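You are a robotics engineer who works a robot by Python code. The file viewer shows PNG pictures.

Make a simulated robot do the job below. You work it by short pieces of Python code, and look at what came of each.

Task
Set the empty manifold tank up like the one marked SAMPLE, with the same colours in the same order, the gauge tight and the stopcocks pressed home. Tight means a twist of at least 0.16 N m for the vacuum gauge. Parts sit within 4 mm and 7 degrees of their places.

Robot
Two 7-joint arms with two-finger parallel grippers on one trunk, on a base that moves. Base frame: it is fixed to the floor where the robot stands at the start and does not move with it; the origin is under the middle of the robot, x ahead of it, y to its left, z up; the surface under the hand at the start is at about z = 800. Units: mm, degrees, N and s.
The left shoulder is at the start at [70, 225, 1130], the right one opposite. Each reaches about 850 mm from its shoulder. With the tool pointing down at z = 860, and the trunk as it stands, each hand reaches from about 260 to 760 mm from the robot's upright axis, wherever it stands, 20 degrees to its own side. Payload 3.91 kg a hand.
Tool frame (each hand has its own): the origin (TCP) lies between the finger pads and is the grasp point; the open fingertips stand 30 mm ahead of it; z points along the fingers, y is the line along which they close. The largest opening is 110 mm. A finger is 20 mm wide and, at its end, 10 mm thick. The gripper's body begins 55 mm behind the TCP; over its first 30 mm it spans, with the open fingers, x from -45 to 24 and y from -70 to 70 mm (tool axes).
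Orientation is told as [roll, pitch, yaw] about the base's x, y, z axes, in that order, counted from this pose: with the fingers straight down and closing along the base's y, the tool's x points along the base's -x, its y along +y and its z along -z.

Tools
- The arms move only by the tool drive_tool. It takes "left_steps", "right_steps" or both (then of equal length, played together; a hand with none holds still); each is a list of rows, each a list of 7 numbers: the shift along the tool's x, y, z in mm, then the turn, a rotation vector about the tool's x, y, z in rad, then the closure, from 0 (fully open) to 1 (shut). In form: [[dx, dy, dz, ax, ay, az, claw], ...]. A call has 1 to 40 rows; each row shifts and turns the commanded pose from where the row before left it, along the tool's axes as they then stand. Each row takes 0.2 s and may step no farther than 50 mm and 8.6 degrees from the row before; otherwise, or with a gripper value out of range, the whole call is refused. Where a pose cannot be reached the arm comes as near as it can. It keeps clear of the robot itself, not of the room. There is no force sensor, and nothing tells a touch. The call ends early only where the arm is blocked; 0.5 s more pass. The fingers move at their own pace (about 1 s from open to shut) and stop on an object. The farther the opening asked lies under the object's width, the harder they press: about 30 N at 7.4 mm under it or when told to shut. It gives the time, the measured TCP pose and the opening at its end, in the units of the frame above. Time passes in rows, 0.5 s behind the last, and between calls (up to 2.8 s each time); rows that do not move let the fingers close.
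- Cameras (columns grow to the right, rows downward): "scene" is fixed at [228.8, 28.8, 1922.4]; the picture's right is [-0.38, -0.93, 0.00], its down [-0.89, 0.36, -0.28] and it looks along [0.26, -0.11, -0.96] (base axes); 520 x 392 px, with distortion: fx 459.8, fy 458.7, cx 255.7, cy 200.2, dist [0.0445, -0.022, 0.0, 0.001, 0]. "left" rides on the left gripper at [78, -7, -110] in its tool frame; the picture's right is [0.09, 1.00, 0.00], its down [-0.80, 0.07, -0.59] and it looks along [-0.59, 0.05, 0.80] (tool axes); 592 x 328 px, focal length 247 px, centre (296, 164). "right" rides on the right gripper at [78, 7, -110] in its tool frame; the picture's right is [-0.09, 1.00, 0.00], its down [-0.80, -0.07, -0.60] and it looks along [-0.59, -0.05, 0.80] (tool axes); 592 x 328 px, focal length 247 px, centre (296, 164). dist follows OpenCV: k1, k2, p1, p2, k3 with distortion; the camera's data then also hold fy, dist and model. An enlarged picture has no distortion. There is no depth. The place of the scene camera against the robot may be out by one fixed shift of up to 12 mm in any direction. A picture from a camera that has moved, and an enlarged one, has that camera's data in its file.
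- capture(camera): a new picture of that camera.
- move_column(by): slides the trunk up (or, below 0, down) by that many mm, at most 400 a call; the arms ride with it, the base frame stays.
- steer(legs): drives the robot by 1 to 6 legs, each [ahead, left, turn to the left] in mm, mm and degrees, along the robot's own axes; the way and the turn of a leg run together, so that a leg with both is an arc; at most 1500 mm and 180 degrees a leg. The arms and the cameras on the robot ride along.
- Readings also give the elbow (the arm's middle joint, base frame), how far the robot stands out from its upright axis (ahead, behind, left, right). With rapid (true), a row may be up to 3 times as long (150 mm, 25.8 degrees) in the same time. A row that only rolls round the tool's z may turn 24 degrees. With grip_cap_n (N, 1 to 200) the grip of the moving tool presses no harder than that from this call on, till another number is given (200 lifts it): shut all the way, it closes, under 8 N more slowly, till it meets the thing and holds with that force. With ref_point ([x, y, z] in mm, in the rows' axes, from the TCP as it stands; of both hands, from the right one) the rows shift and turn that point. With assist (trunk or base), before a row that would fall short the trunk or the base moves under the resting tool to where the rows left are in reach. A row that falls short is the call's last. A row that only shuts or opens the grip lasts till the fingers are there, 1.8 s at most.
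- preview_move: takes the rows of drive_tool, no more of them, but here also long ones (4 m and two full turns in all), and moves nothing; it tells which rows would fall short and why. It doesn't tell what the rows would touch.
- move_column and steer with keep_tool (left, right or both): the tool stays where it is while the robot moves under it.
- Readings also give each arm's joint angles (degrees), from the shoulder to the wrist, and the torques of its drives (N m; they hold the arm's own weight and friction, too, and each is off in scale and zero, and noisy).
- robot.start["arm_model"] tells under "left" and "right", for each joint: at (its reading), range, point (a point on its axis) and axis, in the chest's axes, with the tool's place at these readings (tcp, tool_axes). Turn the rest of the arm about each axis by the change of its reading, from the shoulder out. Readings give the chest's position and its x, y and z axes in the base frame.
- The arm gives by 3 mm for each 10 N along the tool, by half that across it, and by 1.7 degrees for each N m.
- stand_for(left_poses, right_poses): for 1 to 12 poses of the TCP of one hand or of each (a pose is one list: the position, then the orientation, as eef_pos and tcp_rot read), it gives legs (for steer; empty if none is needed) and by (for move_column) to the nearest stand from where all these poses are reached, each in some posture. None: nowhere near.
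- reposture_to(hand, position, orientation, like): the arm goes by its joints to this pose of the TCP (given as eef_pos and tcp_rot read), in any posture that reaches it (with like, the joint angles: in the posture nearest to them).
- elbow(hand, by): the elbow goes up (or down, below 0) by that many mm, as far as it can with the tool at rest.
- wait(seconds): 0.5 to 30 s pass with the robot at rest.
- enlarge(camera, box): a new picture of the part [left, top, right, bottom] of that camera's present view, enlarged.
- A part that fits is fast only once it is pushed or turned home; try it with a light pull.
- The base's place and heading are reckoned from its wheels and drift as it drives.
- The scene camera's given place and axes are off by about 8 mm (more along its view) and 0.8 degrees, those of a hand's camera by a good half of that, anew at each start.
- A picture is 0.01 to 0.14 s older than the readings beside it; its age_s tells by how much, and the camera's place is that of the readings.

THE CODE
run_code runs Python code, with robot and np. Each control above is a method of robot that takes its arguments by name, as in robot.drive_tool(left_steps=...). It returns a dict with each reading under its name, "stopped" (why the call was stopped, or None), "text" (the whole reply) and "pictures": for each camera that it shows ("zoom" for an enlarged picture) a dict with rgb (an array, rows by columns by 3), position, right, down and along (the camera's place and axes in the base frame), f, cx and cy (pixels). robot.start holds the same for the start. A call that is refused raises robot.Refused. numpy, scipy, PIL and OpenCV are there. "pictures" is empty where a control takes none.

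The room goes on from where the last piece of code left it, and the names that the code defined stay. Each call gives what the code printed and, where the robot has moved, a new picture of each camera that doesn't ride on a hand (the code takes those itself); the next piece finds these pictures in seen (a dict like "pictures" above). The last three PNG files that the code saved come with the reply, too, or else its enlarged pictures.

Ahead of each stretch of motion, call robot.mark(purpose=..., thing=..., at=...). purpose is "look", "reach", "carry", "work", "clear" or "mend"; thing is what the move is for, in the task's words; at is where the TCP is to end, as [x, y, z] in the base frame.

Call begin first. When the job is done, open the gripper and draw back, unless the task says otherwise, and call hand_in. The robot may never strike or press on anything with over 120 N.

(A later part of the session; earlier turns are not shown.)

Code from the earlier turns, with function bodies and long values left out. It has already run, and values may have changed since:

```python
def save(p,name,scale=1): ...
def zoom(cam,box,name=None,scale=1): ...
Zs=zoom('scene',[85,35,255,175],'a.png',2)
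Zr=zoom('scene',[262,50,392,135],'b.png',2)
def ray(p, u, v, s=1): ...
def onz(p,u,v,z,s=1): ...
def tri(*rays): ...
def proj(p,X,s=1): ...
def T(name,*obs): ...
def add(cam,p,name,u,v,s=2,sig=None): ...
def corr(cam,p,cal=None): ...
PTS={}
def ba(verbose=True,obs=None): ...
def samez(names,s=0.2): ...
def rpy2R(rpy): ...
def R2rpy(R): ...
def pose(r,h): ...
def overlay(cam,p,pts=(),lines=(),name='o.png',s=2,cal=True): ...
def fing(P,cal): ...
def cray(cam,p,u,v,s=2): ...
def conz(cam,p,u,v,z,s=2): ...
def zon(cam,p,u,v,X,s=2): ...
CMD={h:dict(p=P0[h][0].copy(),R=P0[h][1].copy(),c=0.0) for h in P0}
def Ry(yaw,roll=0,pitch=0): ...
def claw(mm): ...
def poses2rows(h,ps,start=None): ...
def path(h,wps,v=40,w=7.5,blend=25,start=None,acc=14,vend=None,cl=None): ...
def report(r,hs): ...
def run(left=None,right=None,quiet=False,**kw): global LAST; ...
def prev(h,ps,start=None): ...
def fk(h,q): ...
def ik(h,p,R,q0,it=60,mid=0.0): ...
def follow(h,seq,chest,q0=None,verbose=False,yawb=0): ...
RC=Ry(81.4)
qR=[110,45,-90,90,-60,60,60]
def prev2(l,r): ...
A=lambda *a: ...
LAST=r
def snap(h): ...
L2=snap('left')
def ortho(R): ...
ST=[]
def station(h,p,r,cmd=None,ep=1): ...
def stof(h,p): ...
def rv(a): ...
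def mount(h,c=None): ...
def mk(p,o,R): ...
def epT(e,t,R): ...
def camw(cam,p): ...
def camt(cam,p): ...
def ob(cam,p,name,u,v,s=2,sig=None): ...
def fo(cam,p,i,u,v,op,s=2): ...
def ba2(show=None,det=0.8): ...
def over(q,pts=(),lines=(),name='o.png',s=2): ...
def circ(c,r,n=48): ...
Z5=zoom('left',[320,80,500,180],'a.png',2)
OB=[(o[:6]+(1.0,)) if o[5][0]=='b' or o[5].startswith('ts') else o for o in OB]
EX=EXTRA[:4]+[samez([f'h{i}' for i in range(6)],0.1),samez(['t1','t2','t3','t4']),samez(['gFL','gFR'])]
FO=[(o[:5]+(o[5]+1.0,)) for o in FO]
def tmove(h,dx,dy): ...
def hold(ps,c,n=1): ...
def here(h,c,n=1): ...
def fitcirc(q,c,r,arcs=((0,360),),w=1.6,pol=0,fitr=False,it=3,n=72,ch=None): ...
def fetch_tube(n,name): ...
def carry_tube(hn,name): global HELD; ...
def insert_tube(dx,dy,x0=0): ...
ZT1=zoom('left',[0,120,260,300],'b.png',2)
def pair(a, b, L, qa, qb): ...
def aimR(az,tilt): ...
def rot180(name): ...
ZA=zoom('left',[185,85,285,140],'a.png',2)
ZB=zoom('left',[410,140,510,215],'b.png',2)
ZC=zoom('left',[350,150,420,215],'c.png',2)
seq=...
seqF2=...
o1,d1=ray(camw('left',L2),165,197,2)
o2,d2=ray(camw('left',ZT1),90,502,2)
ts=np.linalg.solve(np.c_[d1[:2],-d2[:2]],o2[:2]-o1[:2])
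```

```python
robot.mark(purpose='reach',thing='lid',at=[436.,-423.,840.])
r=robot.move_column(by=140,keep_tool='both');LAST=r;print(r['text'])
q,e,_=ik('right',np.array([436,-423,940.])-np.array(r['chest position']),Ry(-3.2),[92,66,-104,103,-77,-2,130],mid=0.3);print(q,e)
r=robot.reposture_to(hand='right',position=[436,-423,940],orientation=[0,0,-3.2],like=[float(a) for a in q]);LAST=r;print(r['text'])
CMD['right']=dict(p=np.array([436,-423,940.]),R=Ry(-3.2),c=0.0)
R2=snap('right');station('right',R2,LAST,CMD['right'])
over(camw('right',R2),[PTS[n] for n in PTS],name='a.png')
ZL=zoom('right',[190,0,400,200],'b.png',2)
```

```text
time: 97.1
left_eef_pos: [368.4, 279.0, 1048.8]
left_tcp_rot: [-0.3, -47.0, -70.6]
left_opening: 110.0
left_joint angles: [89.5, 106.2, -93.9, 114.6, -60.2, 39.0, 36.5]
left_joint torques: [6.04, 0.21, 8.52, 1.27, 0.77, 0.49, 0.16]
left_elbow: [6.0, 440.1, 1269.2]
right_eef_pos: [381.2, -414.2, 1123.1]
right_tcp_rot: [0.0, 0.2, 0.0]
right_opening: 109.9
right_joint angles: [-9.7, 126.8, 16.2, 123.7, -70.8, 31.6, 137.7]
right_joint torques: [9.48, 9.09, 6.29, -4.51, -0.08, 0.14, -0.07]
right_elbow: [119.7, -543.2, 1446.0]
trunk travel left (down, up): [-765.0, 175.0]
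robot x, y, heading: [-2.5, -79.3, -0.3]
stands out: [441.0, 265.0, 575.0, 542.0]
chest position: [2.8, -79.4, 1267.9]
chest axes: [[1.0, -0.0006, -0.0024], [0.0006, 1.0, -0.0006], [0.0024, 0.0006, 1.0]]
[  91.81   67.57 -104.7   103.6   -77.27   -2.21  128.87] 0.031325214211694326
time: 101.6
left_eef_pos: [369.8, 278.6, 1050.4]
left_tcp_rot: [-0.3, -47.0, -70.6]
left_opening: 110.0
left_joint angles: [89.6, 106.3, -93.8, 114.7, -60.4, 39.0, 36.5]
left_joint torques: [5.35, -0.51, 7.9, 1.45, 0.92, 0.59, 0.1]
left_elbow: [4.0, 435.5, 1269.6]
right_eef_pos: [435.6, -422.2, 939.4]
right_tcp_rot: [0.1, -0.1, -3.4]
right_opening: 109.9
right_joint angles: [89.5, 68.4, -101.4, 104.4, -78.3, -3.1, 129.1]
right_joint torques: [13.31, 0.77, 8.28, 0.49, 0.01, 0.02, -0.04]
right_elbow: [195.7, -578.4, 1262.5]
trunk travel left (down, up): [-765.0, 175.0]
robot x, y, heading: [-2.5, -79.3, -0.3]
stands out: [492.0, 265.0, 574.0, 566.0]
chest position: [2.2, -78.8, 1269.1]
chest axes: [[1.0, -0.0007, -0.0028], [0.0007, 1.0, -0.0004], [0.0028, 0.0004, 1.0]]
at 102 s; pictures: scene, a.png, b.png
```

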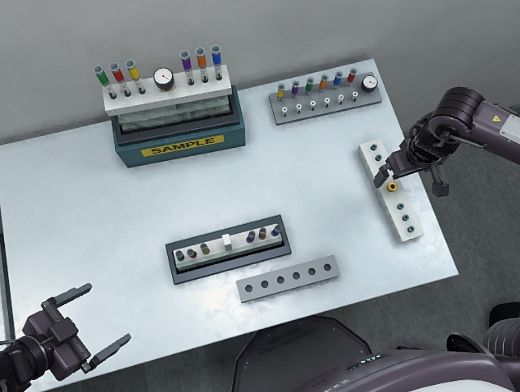

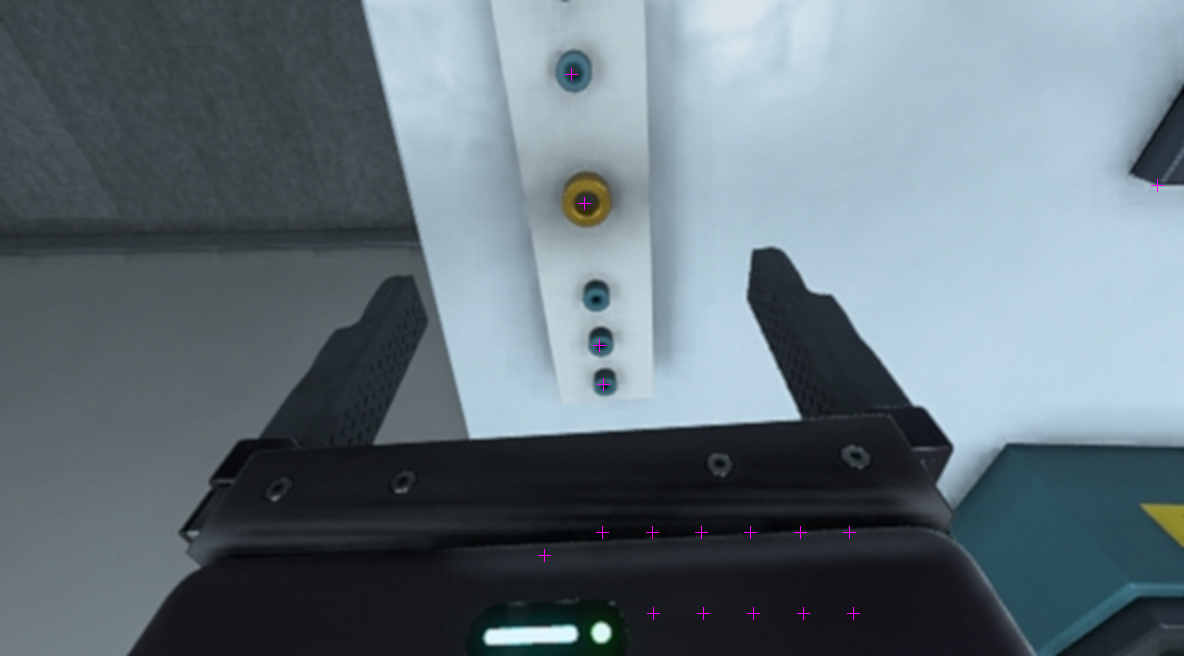

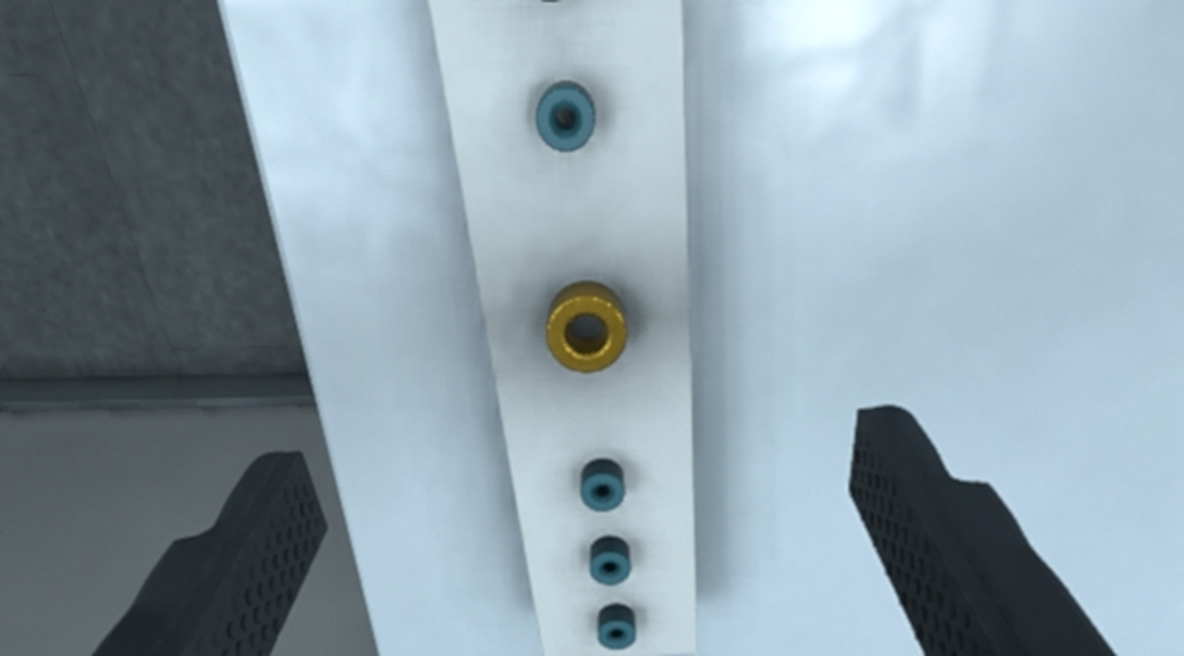

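```python
for n,uv in dict(lp3=(566,119),lpg=(586.5,334),lp2=(603,492),lp1=(610,568),lp0=(616,634)).items(): ob('right',ZL,n,*uv)
for n,uv in dict(lp3=(404,414),lpg=(593,455),lp2=(771,482),lp1=(870,498),lp0=(966,517)).items(): ob('left',ZA,n,*uv)
ZSb=ZB;ZSc=ZC;ZLidSide=ZA
L10=snap('left');station('left',L10,LAST,None)
EX[3]=samez([f'lp{i}' for i in range(6)],0.1)
FO=[o for o in FO]
ZA=zoom('left',[235,60,355,135],'a.png',2)
ZB=zoom('left',[280,100,360,155],'b.png',2)
ZC=zoom('right',[185,115,420,175],'c.png',2)
ba2(show=['lp','gF','sc','ca','gau'])
```

```text
cost 30.9 n 362 fw 9.427900421551714 EP {0: array([-0.14, -1.26, -0.03]), 1: array([0., 0., 0.])}
scene [-5.16 -1.92 12.66  0.16  0.58 -0.12]
left [-4.47 -0.27 -3.28  0.4   0.91  0.19] [0.22 0.26 0.34 0.08 0.06 0.07] [  79.36  -11.94 -112.19]
right [ 2.57 -5.93 -7.16  0.32  0.08 -0.08] [0.42 0.41 0.36 0.13 0.12 0.08] [  86.37   10.64 -111.93]
 st 7 [-0.1  0.6  0.1] [0.01 0.   0.  ]
 st 8 [-0.19  0.02 -0.02] [-0.  0.  0.]
 st 28 [ 0.21  0.1  -0.32] [ 0.06 -0.02  0.03]
 st 29 [-0.02 -0.05 -0.21] [-0.    0.01  0.01]
ca0 [ 770.12 -268.    878.49] [0.88 0.73 0.94]
ca1 [ 764.73 -305.61  878.49] [0.89 0.76 0.94]
ca2 [ 759.01 -343.01  878.46] [0.91 0.8  0.94]
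ca3 [ 753.36 -380.57  878.5 ] [0.94 0.83 0.92]
ca4 [ 747.79 -418.19  878.47] [0.96 0.88 0.93]
gFL [490.74 132.8  910.92] [0.45 0.45 0.62]
gFR [ 457.89 -130.52  910.93] [0.36 0.41 0.56]
gauge [ 712.81 -497.32  845.79] [1.53 1.03 1.68]
lp0 [ 544.84 -427.78  841.66] [0.75 0.6  0.92]
lp1 [ 515.16 -425.96  841.67] [0.69 0.59 0.92]
lp2 [ 485.27 -424.1   841.69] [0.68 0.61 0.92]
lp3 [ 381.68 -418.31  841.69] [0.53 0.57 0.92]
lp4 [ 351.69 -416.9   841.68] [0.58 0.64 0.92]
lp5 [ 322.1  -415.01  841.68] [0.59 0.65 0.92]
lpg [ 433.51 -421.21  843.47] [0.59 0.58 1.04]
sc0 [ 726.64 -261.55  839.13] [0.74 0.59 0.83]
sc1 [ 720.93 -298.97  839.15] [0.75 0.61 0.83]
sc2 [ 715.2  -336.58  839.19] [0.77 0.64 0.84]
sc3 [ 709.46 -374.14  839.17] [0.8  0.68 0.85]
sc4 [ 703.78 -411.46  839.15] [0.82 0.72 0.85]
sc5 [ 698.04 -449.21  839.17] [0.93 0.78 0.85]
  res scene None bFR [-0.83  0.69]
  res right 1 bFR [-0.85  0.5 ]
  res scene None lp0 [0.23 0.91]
  fres left 3 36.9 [-0.27 -0.83]
at 102 s; pictures: a.png, b.png, c.png
```

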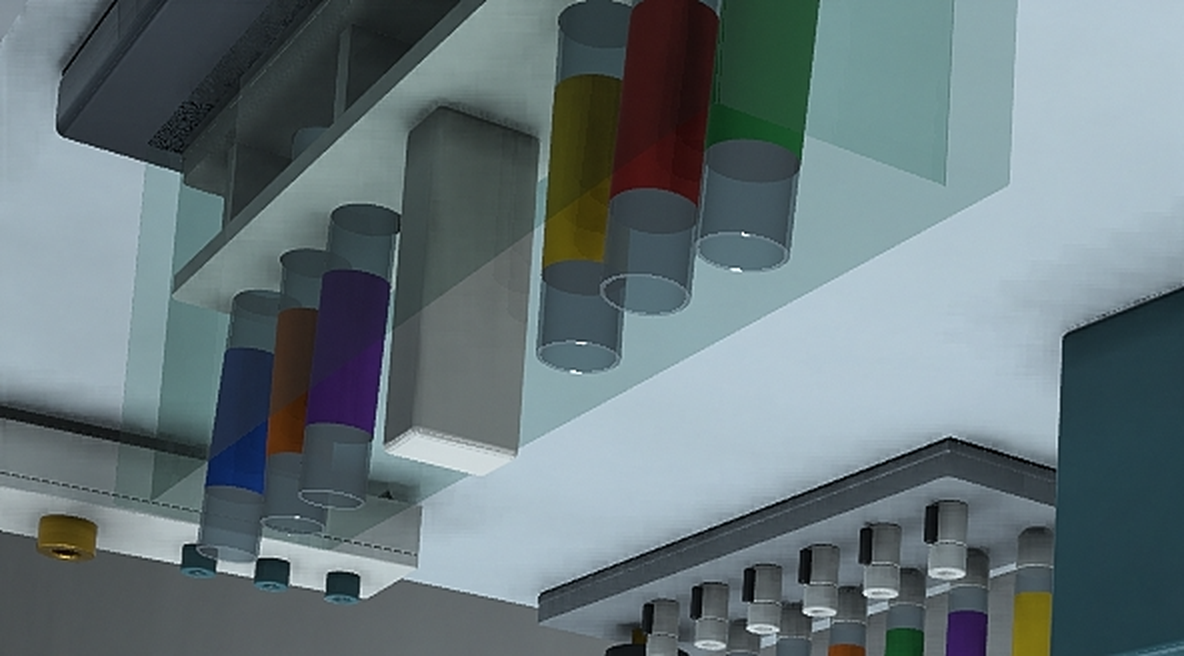

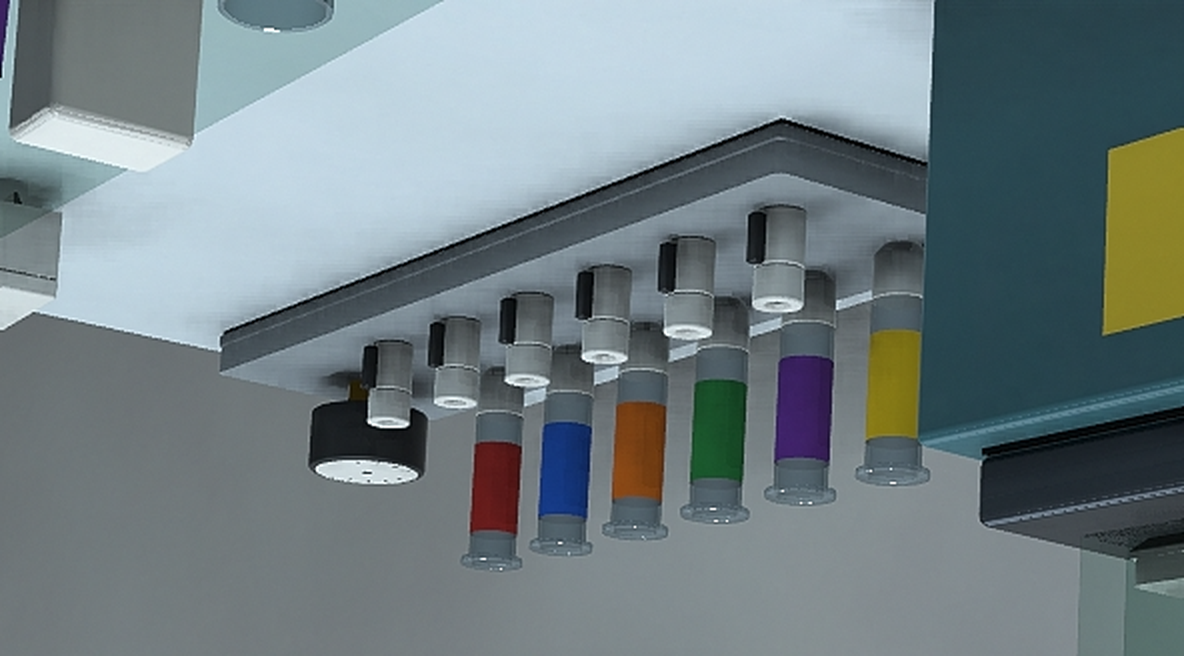

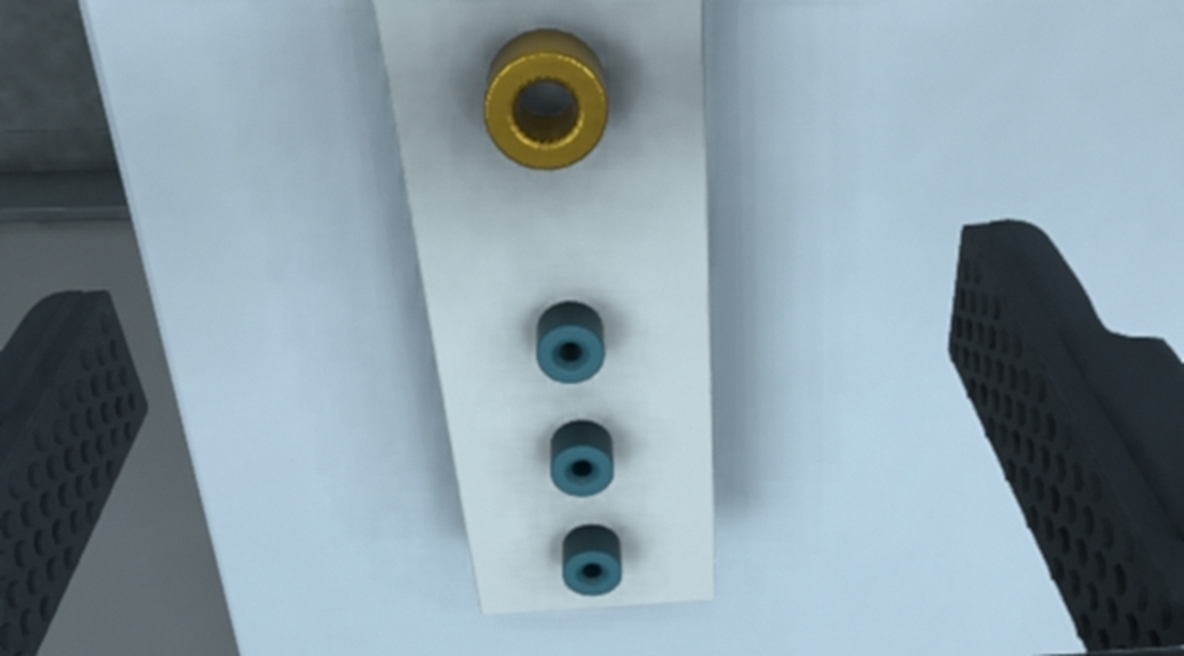

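```python
for i,uv in enumerate([(777,303),(687,331),(604,357),(527,381),(455,402),(387,422)]): ob('left',ZB,f'sc{i}',*uv)
for i,uv in enumerate([(892,476),(800,497),(714,515),(635,532),(560,549),(491,565)]): ob('left',ZB,f'ca{i}',*uv)
ob('scene',Zr,'ca5',731,220);ob('left',ZB,'gauge',367,473);ob('left',ZA,'gFL',1010,186)
ob('left',ZA,'gNR',115,496);ob('left',Z5,'gNR',417,562)
ZPS=ZB
EX[1]=samez([f'ca{i}' for i in range(6)]);EX[6]=samez(['gFL','gFR','gNR'])
ba2(show=['lp','g','sc','ca'])
q=camw('left',ZLidSide);qr=camw('right',ZC)
cor,e=tri(ray(q,1068,473,2),ray(qr,713,599,2));print('far lid corner',cor,e)
def zat(q,u,v,X):
    o,d=ray(q,u,v,2); t=((np.array(X[:2])-o[:2])@d[:2])/(d[:2]@d[:2]); Y=o+t*d; return round(Y[2],2),round(np.linalg.norm(Y[:2]-X[:2]),2)
print('bottom',zat(q,1073,394,cor))
n0=onz(q,98,288,cor[2],2);print('near corner',n0,zat(q,110,195,n0))
print('other',onz(qr,482,614,cor[2],2))
# sample
qb,qc,qs=camw('left',ZSb),camw('left',ZSc),camw('scene',Zs)
sNL,e=tri(ray(qb,765,467,2),ray(qs,160,422,2));print('sample lid NL',sNL,e,zat(qb,762,337,sNL))
sNR,e=tri(ray(qc,338,403,2),ray(qs,862,300,2));print('sample lid NR',sNR,e,zat(qc,340,306,sNR))
```

```text
cost 42.1 n 404 fw 9.436945253720637 EP {0: array([-0.32, -1.18, -0.05]), 1: array([0., 0., 0.])}
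scene [-4.99 -0.92 13.18  0.22  0.58 -0.14]
left [-4.55 -0.41 -3.42  0.34  0.94  0.14] [0.2  0.23 0.34 0.07 0.06 0.06] [  79.55  -12.03 -112.22]
right [ 2.52 -6.14 -7.17  0.24  0.1  -0.1 ] [0.41 0.4  0.36 0.13 0.12 0.08] [  86.55   10.62 -111.81]
 st 8 [-0.15  0.02 -0.02] [-0.  0.  0.]
 st 28 [ 0.15  0.11 -0.44] [ 0.09 -0.02  0.02]
 st 29 [ 0.09  0.07 -0.11] [0.   0.   0.01]
 st 30 [ 0.13  0.64 -0.01] [-0.01  0.06  0.06]
ca0 [ 769.62 -267.56  879.59] [0.79 0.7  0.84]
ca1 [ 764.24 -305.13  879.61] [0.8  0.73 0.84]
ca2 [ 758.5  -342.48  879.57] [0.82 0.76 0.84]
ca3 [ 752.88 -379.97  879.57] [0.85 0.78 0.83]
ca4 [ 747.29 -417.53  879.58] [0.86 0.83 0.84]
ca5 [ 741.86 -455.49  879.64] [0.94 0.99 0.85]
gFL [490.43 132.35 911.49] [0.38 0.41 0.5 ]
gFR [ 457.84 -130.53  911.29] [0.35 0.41 0.48]
gNR [ 400.64 -123.16  911.12] [0.39 0.57 0.54]
gauge [ 713.36 -497.28  845.83] [0.95 0.88 1.02]
lp0 [ 544.95 -427.6   842.05] [0.74 0.59 0.91]
lp1 [ 515.26 -425.79  842.05] [0.68 0.58 0.91]
lp2 [ 485.36 -423.94  842.08] [0.66 0.6  0.91]
lp3 [ 381.84 -418.18  842.08] [0.51 0.56 0.91]
lp4 [ 351.87 -416.75  842.07] [0.56 0.62 0.91]
lp5 [ 322.3  -414.86  842.07] [0.57 0.63 0.91]
lpg [ 433.62 -421.05  843.87] [0.58 0.57 1.03]
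sc0 [ 726.44 -261.39  839.85] [0.67 0.58 0.77]
sc1 [ 720.75 -298.78  839.9 ] [0.68 0.6  0.77]
sc2 [ 715.08 -336.38  839.96] [0.7  0.63 0.78]
sc3 [ 709.39 -373.92  839.96] [0.72 0.66 0.79]
sc4 [ 703.72 -411.21  839.94] [0.74 0.7  0.8 ]
sc5 [ 697.92 -448.91  839.93] [0.82 0.76 0.8 ]
  res scene None bFR [-0.81  0.67]
  res right 1 bFR [-0.86  0.49]
  res scene None lp0 [0.21 0.9 ]
  res left 30 gNR [-0.29  1.32]
  fres left 3 36.9 [-0.3  -0.83]
far lid corner [ 567.72 -400.38  831.36] [0.4717040570641797, 0.4717040570641234]
bottom (np.float64(806.98), np.float64(0.63))
near corner [ 301.81 -388.66  831.36] (np.float64(806.52), np.float64(0.2))
other [ 565.17 -457.24  831.36]
sample lid NL [ 767.12  140.15 1046.17] [0.41610409296080214, 0.4161040929609324] (np.float64(1021.07), np.float64(0.49))
sample lid NR [ 718.61 -119.21 1045.35] [0.6729503171565555, 0.6729503171566157] (np.float64(1020.76), np.float64(0.37))
at 102 s; pictures: none, as the robot has not moved
```

```python
h='right';s=ST[stof('right',R2)]
d=PTS['lpg']-s['t'];tg=CMD[h]['p']+d;tg[2]=841;print(tg)
robot.mark(purpose='reach',thing='lid',at=list(map(float,tg)))
ps=path(h,[([tg[0],tg[1],890],Ry(-3.15)),(tg,None)],v=28,acc=10,cl=(claw(78),0,1))
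ps=hold(ps,1.0)
r=run(right=ps,grip_cap_n=40)
R3=snap(h);station(h,R3,LAST,CMD[h]);save(R3,'a.png',2)
ZC=zoom('right',[200,40,400,215],'b.png',2)
```

```text
[ 433.79 -421.47  841.  ]
right t=104.4 [ 433.8 -420.9  841.6] [-0.1, 0.2, -2.9] open 57.8 err [0.01 0.57 0.6 ] [-0.09  0.2   0.25] stopped None
at 104 s; pictures: scene, a.png, b.png
```

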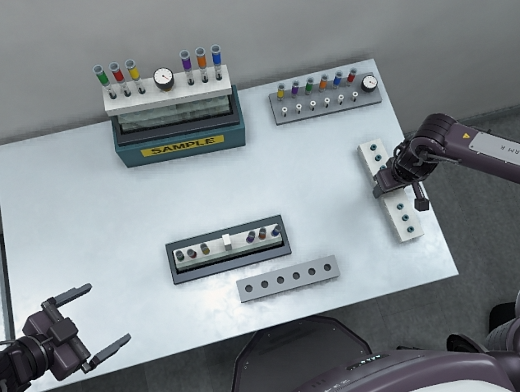

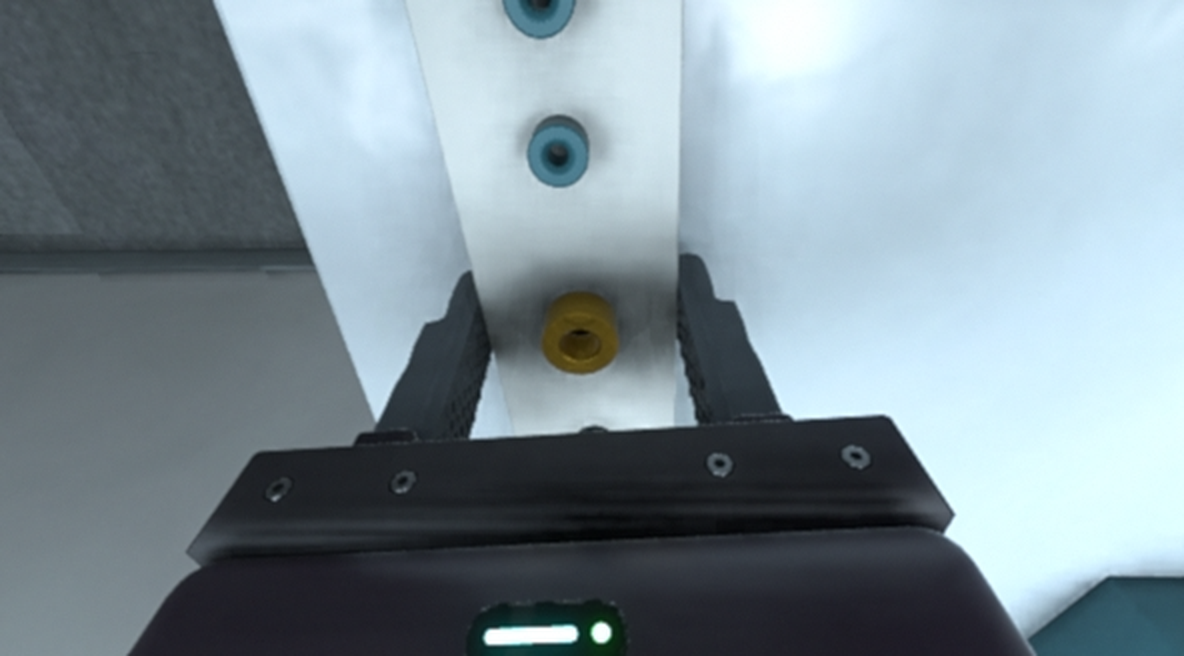

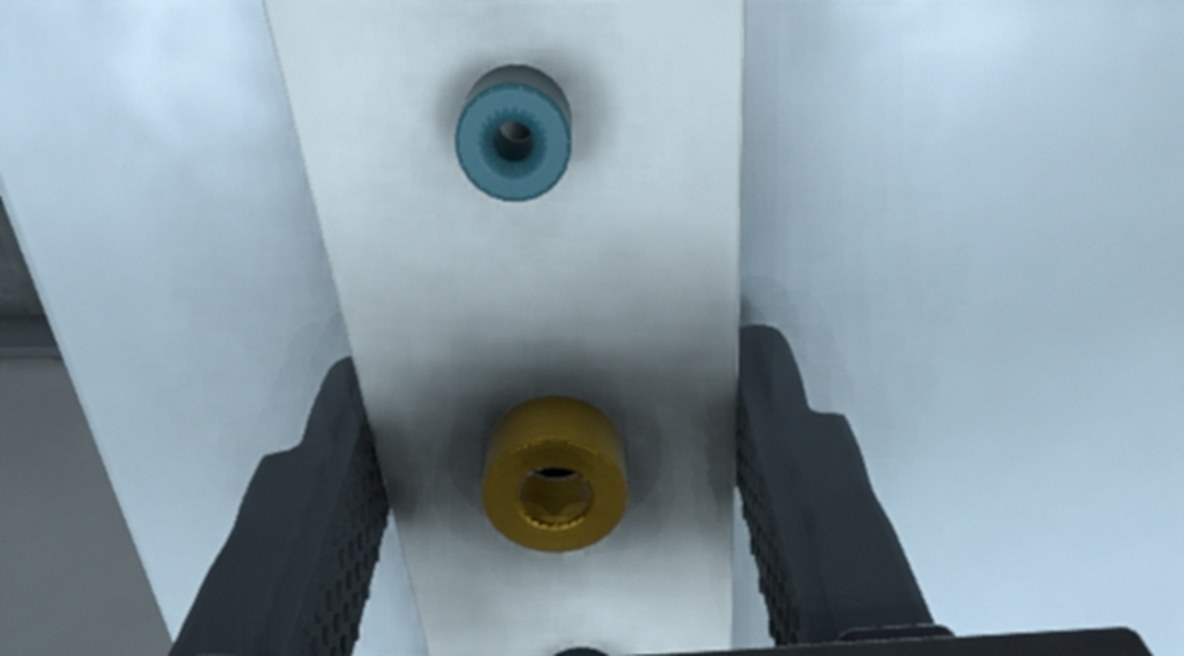

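```python
q=camt('right',ZC)
for z in(-2,-1,0):
    print(z,'lp3',fitcirc(q,onz(q,513,142,z,2),7,arcs=((60,300),),pol=1,fitr=True,w=1),'lpg',onz(q,555,494,z-1.8,2),'edges',[onz(q,*uv,z+10.6,2)[:2] for uv in[(266,0),(345,320),(745,0),(739,290)]])
h='right';p=CMD[h]['p'].copy()
TC=np.array([445.6,4.6,911.2]);TYAW=-7.06
UL=np.array([np.sin(np.radians(7.06)),np.cos(np.radians(7.06)),0]);UX=np.array([UL[1],-UL[0],0])
tg=TC-6*UL;tg[2]=968
robot.mark(purpose='carry',thing='lid',at=[445.6,4.6,946.])
RLid=Ry(82.8)
ps=path(h,[([p[0],p[1],1005],None),([tg[0],tg[1],1005],RLid),(tg,None)],v=32,blend=50,acc=9)
t=prev(h,ps);print(len(ps),t)
if 'every row' in t:
    r=run(right=ps);R4=snap(h);station(h,R4,LAST,CMD[h]);save(R4,'a.png',2)
    L11=snap('left');station('left',L11,LAST,None)
    ZA=zoom('left',[230,55,360,140],'b.png',2)
    ZS=zoom('scene',[158,205,298,295],'c.png',2)
```

```text
-2 lp3 (array([53.33,  0.32, -2.  ]), np.float64(6.896520095979531), 0.05488991105308205) lpg [ 2.58  0.22 -3.8 ] edges [array([ 69.3 , -27.59]), array([ 27.27, -28.06]), array([64.52, 28.61]), array([27.19, 28.58])]
-1 lp3 (array([53.03,  0.22, -1.  ]), np.float64(6.96073148190749), 0.05872765740386221) lpg [ 1.8   0.12 -2.8 ] edges [array([ 69.16, -27.91]), array([ 26.78, -28.38]), array([64.34, 28.76]), array([26.7 , 28.73])]
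0 lp3 (array([52.72,  0.13,  0.  ]), np.float64(7.0234173590257685), 0.057913654129782444) lpg [ 1.02  0.03 -1.8 ] edges [array([ 69.02, -28.23]), array([ 26.29, -28.7 ]), array([64.16, 28.91]), array([26.2 , 28.88])]
23 every row is in reach
right t=110.0 [444.7  -1.2 968.8] [0.2, 0.0, 82.8] open 57.8 err [-0.16  0.15  0.8 ] [0.03 0.2  0.  ] stopped None
at 110 s; pictures: scene, a.png, b.png, c.png
```

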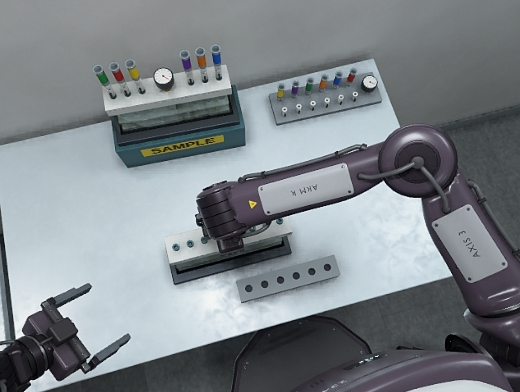

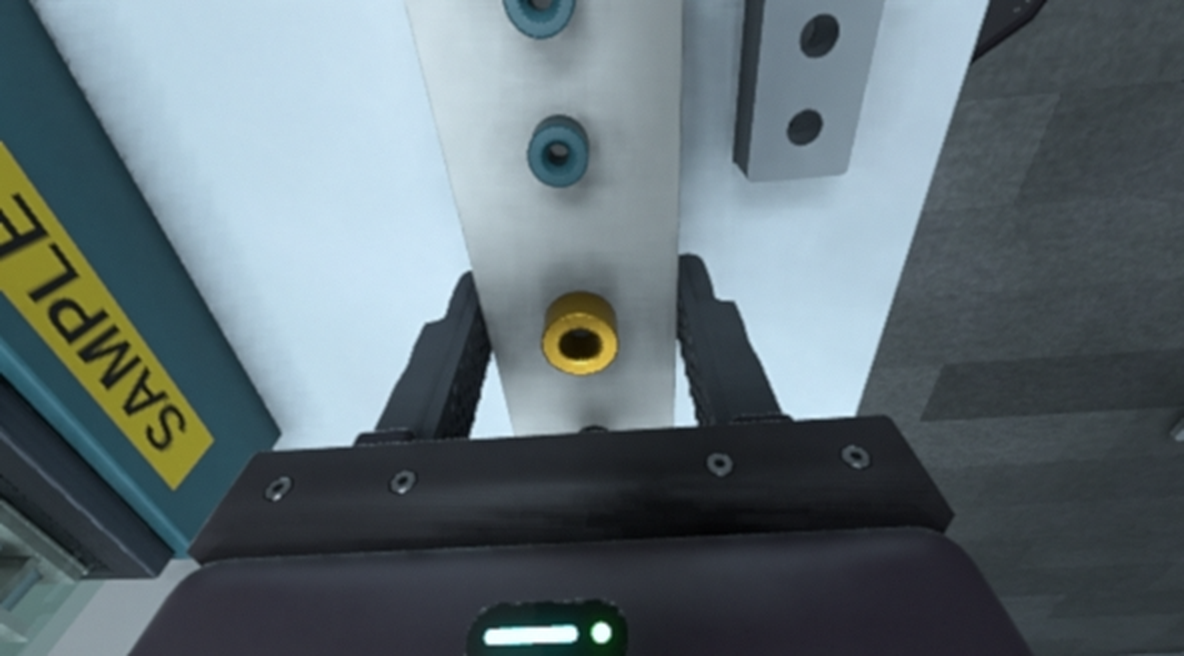

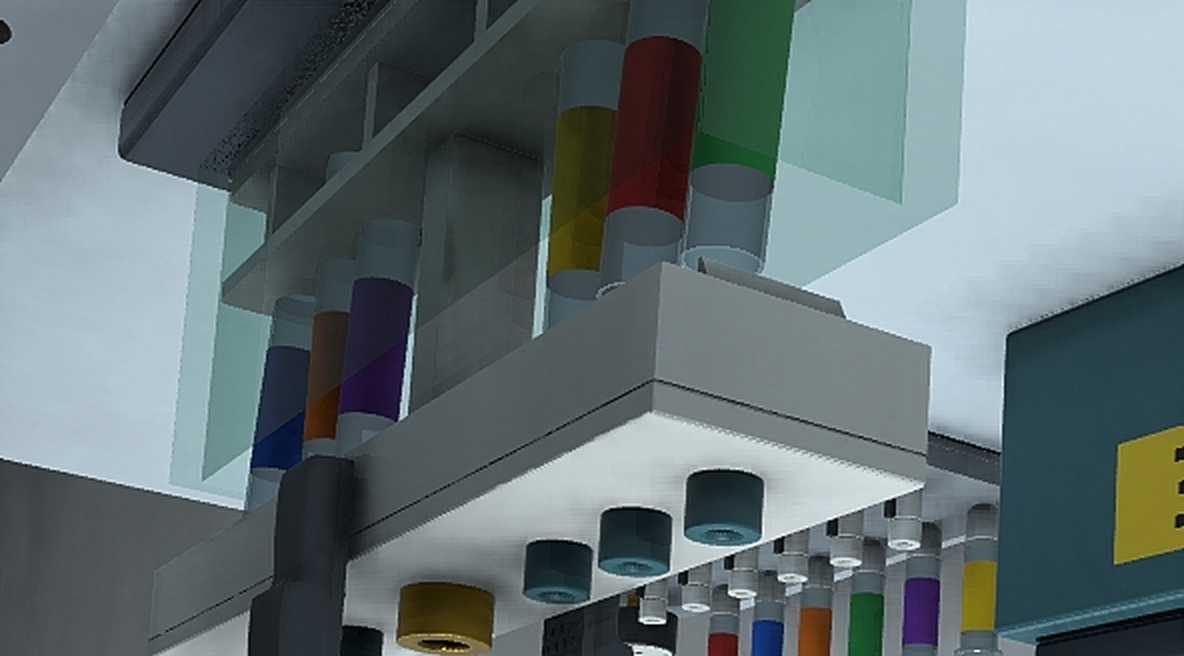

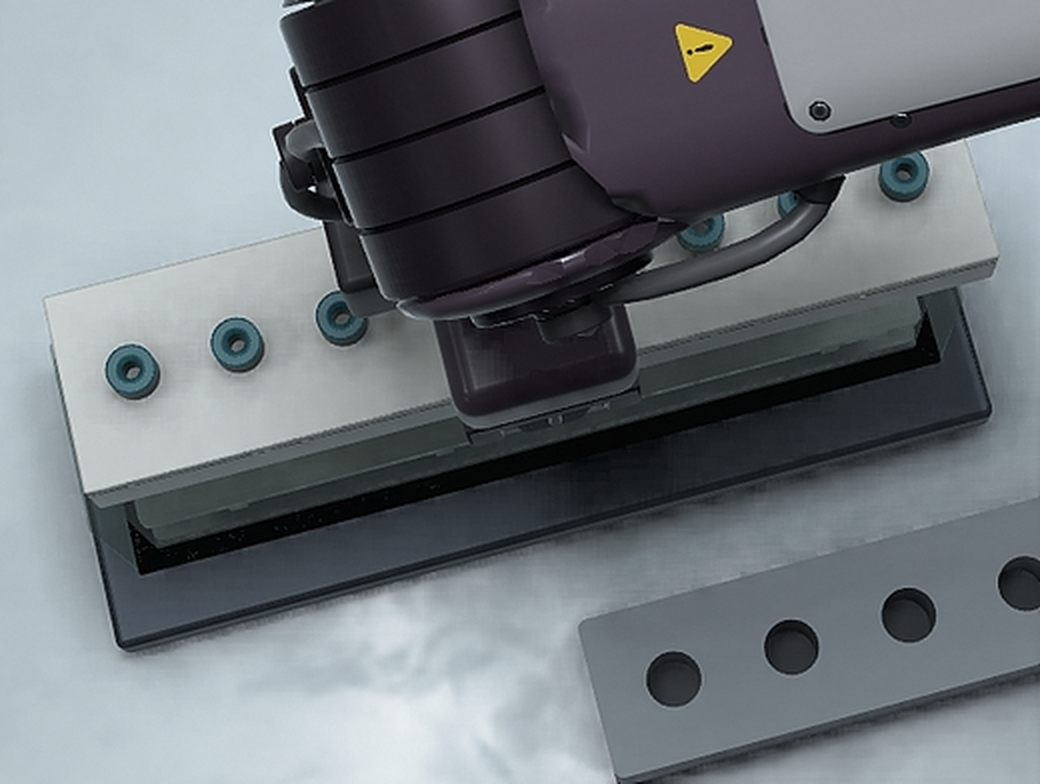

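```python
ZAprev=[o[2] for o in OB if o[5]=='gNR' and o[1]==30][0]
ST[-1]['t']=ST[30]['t'].copy();ST[-1]['R']=ST[30]['R'].copy()
ql,qs=camw('left',ZA),camw('scene',ZS);qp=camw('left',ZAprev)
def tk(X): d=np.array(X)-TC; return np.array([d@UX,d@UL,d[2]])
print('left view of tank: now',proj(ql,PTS['gFL'],2),(958,203),proj(ql,PTS['gNR'],2),(170,484),' before',proj(qp,PTS['gFL'],2),(1010,186),proj(qp,PTS['gNR'],2),(115,496))
X,e=tri(ray(ql,958,203,2),ray(qs,49,344,2));print('tank FL',tk(X),e)
X,e=tri(ray(ql,170,484,2),ray(qs,963,300,2));print('tank NR',tk(X),e)
for n,a,b in[('NL',(652,412),(85,496)),('FL',(924,487),(44,298)),('NR',(149,642),(999,258)),('p0',(723,535),(132,369)),('p1',(634,567),(238,343)),('p2',(557,595),(343,317))]:
    X,e=tri(ray(ql,*a,2),ray(qs,*b,2));print('lid',n,tk(X),np.array(e))
for n,a,b in[('blue',(228,551),(891,227)),('green',(743,251),(156,418)),('red',(646,294),(239,408)),('yellow',(579,357),(337,364))]:
    X,e=tri(ray(qp,*a,2),ray(qs,*b,2));print(n,tk(X),np.array(e))
print('p5 scene',tk(onz(qs,905,174,968.7,2)))
s=ST[-2];print('tool',tk(s['t']),R2rpy(s['R']))
ZB=zoom('left',[295,75,345,110],'a.png',2)
```

```text
left view of tank: now [961.78 200.52] (958, 203) [170.09 480.95] (170, 484)  before [1011.01  183.54] (1010, 186) [113.82 501.34] (115, 496)
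tank FL [ 28.51 132.05   0.83] [0.28433806661803124, 0.2843380666180885]
tank NR [ -28.64 -132.84    0.63] [0.06455430462698517, 0.06455430462719879]
lid NL [-27.62 124.98  50.45] [0.16 0.16]
lid FL [ 30.01 124.29  50.28] [0.1 0.1]
lid NR [ -27.84 -140.36   44.59] [0.25 0.25]
lid p0 [  1.59 103.67  60.33] [0.07 0.07]
lid p1 [ 1.26 73.73 60.18] [0.19 0.19]
lid p2 [ 0.98 43.88 60.09] [0.29 0.29]
blue [  -3.8  -117.04   10.75] [0.08 0.08]
green [ -2.89 105.52  10.83] [0.27 0.27]
red [-6.21 81.59 10.9 ] [0.35 0.35]
yellow [-1.21 50.96 11.31] [0.18 0.18]
p5 scene [   0.2  -119.51   57.5 ]
tool [ 0.4  -5.79 57.48] [ 0.21  0.02 82.77]
at 110 s; pictures: a.png
```

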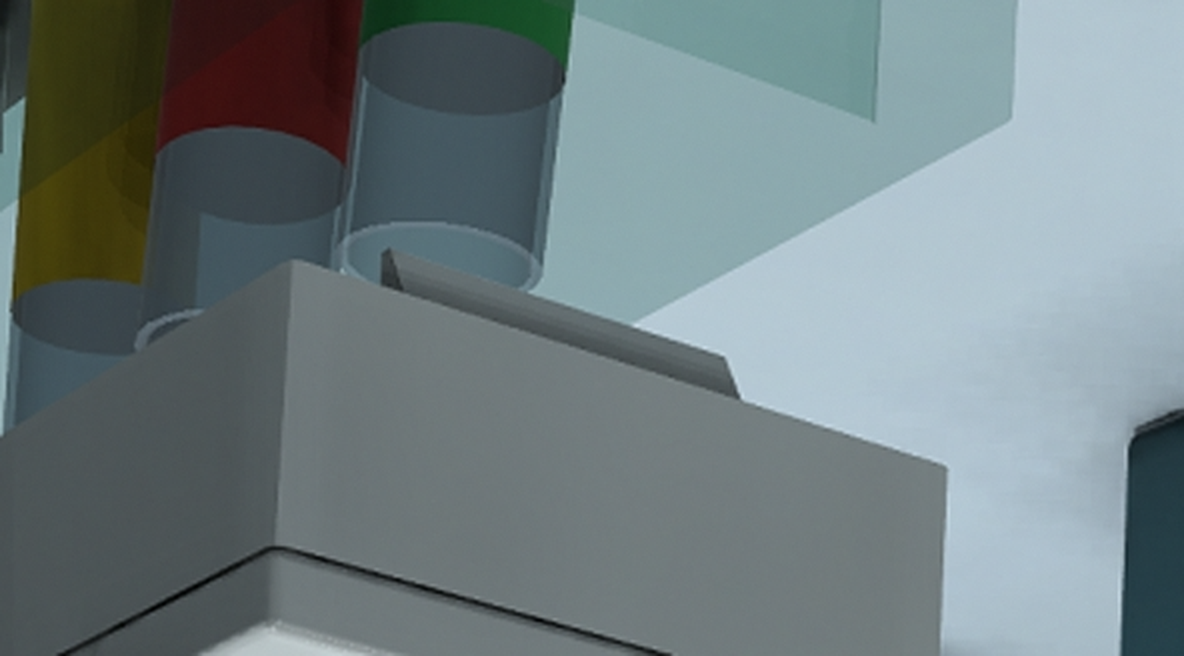

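```python
h='right';p=CMD[h]['p'].copy()
Rn=Ry(83.1)
p1=p-0.8*UX+1.7*UL+[0,0,-5];p2=p1+[0,0,-8.4];p3=p2+6*UL+[0,0,-0.3];p4=p3+[0,0,-12]
ps=path(h,[(p1,Rn),(p2,None),(p3,None),(p4,None)],v=3.2,acc=2.5,blend=1.2)
print(len(ps),[tk(a[0]).round(1).tolist() for a in ps])
r=run(right=ps);R5=snap(h);station(h,R5,LAST,CMD[h]);print(ST[-1]['ts'],r['right_joint torques'])
L12=snap('left');station('left',L12,LAST,None)
ZA=zoom('left',[230,55,360,140],'b.png',2)
ZS=zoom('scene',[158,205,298,295],'c.png',2)
```

```text
11 [[-0.3, -5.4, 55.0], [-0.7, -4.5, 52.1], [-0.8, -4.3, 49.0], [-0.8, -4.3, 45.9], [-0.8, -3.6, 43.4], [-0.8, -0.6, 43.2], [-0.8, 1.7, 42.3], [-0.8, 1.7, 39.2], [-0.8, 1.7, 36.1], [-0.8, 1.7, 33.0], [-0.8, 1.7, 31.1]]
right t=112.4 [444.3   6.8 944.7] [0.1, 0.2, 83.0] open 57.8 err [-0.72  0.41  2.4 ] [-0.19  0.12 -0.1 ] stopped None
[array([444.3,   6.8, 944.7]), array([445.46,   5.85, 945.97]), array([445.02,   6.39, 942.3 ])] [14.51, 2.68, 5.92, -1.76, 0.26, 0.03, 0.19]
at 112 s; pictures: scene, b.png, c.png
```

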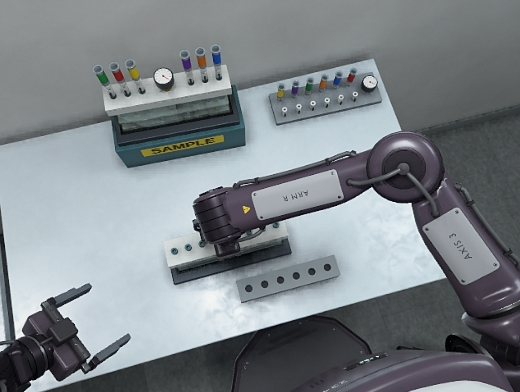

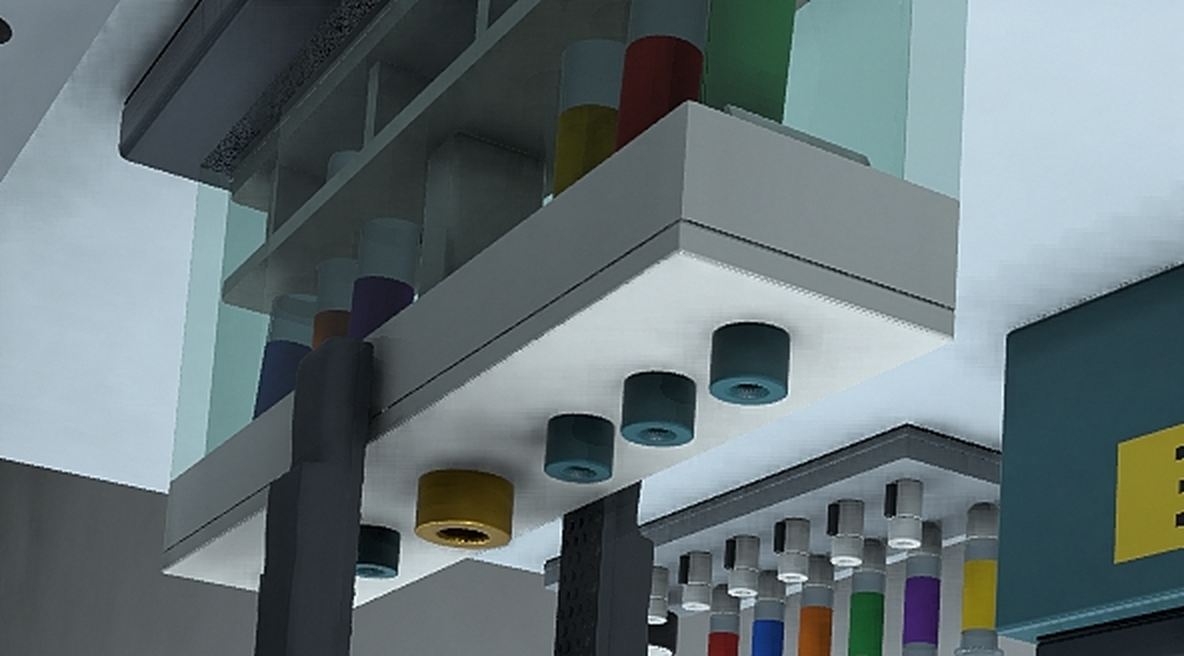

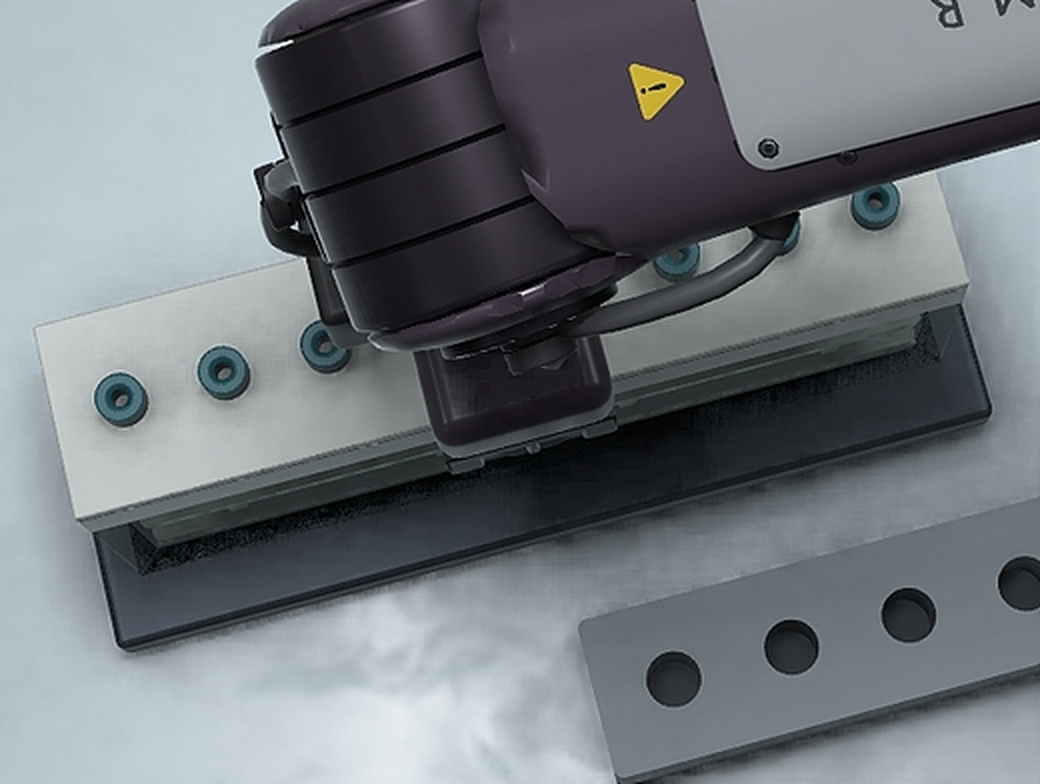

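```python
ST[-1]['t']=ST[30]['t'].copy();ST[-1]['R']=ST[30]['R'].copy()
ql,qs=camw('left',ZA),camw('scene',ZS)
for n,a,b in[('NL',(681,249),(76,520)),('FL',(951,339),(35,327)),('NR',(163,572),(968,284)),('p0',(749,390),(120,398)),('p1',(658,433),(223,371)),('p2',(578,471),(326,345))]:
    X,e=tri(ray(ql,*a,2),ray(qs,*b,2));print('lid',n,tk(X),np.array(e))
qs=camw('scene',Zs);zs=1045.8
C=[onz(qs,*uv,zs,2) for uv in[(160,422),(862,300),(834,164),(139,289)]];print(C)
cs=np.mean(C,0);ul=(C[0]+C[3]-C[1]-C[2]);ul/=np.linalg.norm(ul)
print('gauge top',zat(qs,481,229,cs),'over lid',zat(qs,481,229,cs)[0]-zs)
for o,uv in zip([111.9,82,52,-52,-82,-111.9],[(118,192),(208,176),(296,160),(600,107),(688,91),(773,75)]): print('cart top',zat(qs,*uv,cs+o*ul)[0]-zs,zat(qs,*uv,cs+o*ul)[1])
qc=camw('left',ZSc);ux=np.array([ul[1],-ul[0],0])
o,d=ray(qc,473,560,2);dh=d*[1,1,0]/np.linalg.norm(d[:2])
for n,uv in dict(portbase=(476,415),porttop=(475,456),ring=(474,520),sctop=(472,557)).items(): print(n,zat(qc,*uv,cs-111.9*ul-7*dh)[0]-zs)
q=camw('left',ZPS);o,d=ray(q,777,303,2);dh=d*[1,1,0]/np.linalg.norm(d[:2])
for n,uv in dict(base=(783,205),ring=(780,263),top=(778,295)).items(): print('stand sc',n,zat(q,*uv,PTS['sc0']-7*dh))
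print('sc dia',np.linalg.norm(onz(q,752,303,839.9,2)-onz(q,802,303,839.9,2)),'flange',np.linalg.norm(onz(q,764,497,879.6,2)-onz(q,836,497,879.6,2)),'gauge',np.linalg.norm(onz(q,308,470,845.8,2)-onz(q,425,470,845.8,2)))
print('gauge bottom',zat(q,352,402,PTS['gauge']-20*dh))
for n,uv in dict(base=(901,241),r1=(899,292),b0=(897,330),b1=(894,437)).items(): print('cart',n,zat(q,*uv,PTS['ca0']-7*dh))
```

```text
lid NL [-28.68 132.18  25.64] [0.31 0.31]
lid FL [ 28.52 131.7   25.69] [0.2 0.2]
lid NR [ -28.8  -132.08   26.06] [0.29 0.29]
lid p0 [ -0.05 111.45  36.07] [0.2 0.2]
lid p1 [-0.02 81.52 35.96] [0.19 0.19]
lid p2 [-0.26 51.51 36.01] [0.24 0.24]
[array([ 767.05,  139.85, 1045.8 ]), array([ 717.73, -119.47, 1045.8 ]), array([ 776.34, -130.86, 1045.8 ]), array([ 823.22,  130.97, 1045.8 ])]
gauge top (np.float64(1089.68), np.float64(0.12)) over lid 43.88000000000011
cart top 102.36000000000013 0.06
cart top 102.49000000000001 0.41
cart top 103.03999999999996 0.19
cart top 103.45000000000005 0.3
cart top 103.8900000000001 0.01
cart top 104.59000000000015 0.49
portbase 0.8099999999999454
porttop 11.100000000000136
ring 27.069999999999936
sctop 36.27999999999997
stand sc base (np.float64(814.36), np.float64(0.26))
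stand sc ring (np.float64(830.44), np.float64(0.2))
stand sc top (np.float64(839.27), np.float64(0.07))
sc dia 13.345892231764756 flange 20.578300775889133 gauge 41.19528583525142
gauge bottom (np.float64(826.34), np.float64(3.73))
cart base (np.float64(814.83), np.float64(0.51))
cart r1 (np.float64(829.34), np.float64(0.47))
cart b0 (np.float64(840.12), np.float64(0.57))
cart b1 (np.float64(870.26), np.float64(0.15))
at 112 s; pictures: none, as the robot has not moved
```

```python
h='right';p=CMD[h]['p'].copy()
robot.mark(purpose='clear',thing='lid',at=[float(p[0]),float(p[1]),1020.])
ps=[(p+[0,0,2.5],CMD[h]['R'],claw(76))]*3
ps+=path(h,[([p[0],p[1],1020],None)],v=30,acc=12,start=dict(p=ps[-1][0],R=CMD[h]['R'],c=claw(76)))
r=run(right=ps);R6=snap(h);station(h,R6,LAST,CMD[h])
ZP0=zoom('right',[200,0,400,215],'a.png',2)
robot.mark(purpose='reach',thing='vacuum gauge',at=[713.,-497.,856.])
r=robot.steer(legs=[[75,0,15]],keep_tool='both');LAST=r;print(r['text'])
```

```text
right t=114.3 [ 445.     6.9 1019.1] [0.1, 0.2, 83.0] open 76.0 err [-0.02  0.51 -0.9 ] [-0.19  0.12 -0.1 ] stopped None
time: 117.2
left_eef_pos: [370.1, 279.7, 1050.1]
left_tcp_rot: [-0.2, -47.3, -70.8]
left_opening: 110.0
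left_joint angles: [87.6, 94.1, -92.5, 120.5, -57.8, 37.1, 39.6]
left_joint torques: [7.74, -0.03, 7.62, 1.02, 1.03, 0.56, 0.16]
left_elbow: [8.3, 459.2, 1270.4]
right_eef_pos: [444.4, 5.8, 1019.1]
right_tcp_rot: [-0.2, 0.4, 83.1]
right_opening: 76.0
right_joint angles: [110.4, 17.5, -107.7, 114.4, -71.9, 12.8, 117.6]
right_joint torques: [14.28, 1.31, 7.19, -2.31, 0.0, 0.11, -0.1]
right_elbow: [483.6, -270.5, 1366.5]
trunk travel left (down, up): [-766.0, 174.0]
robot x, y, heading: [70.4, -68.4, 14.6]
stands out: [446.0, 265.0, 592.0, 359.0]
chest position: [77.9, -67.5, 1269.9]
chest axes: [[0.9672, 0.2539, -0.003], [-0.2539, 0.9672, -0.0017], [0.0025, 0.0024, 1.0]]
at 117 s; pictures: scene, a.png
```

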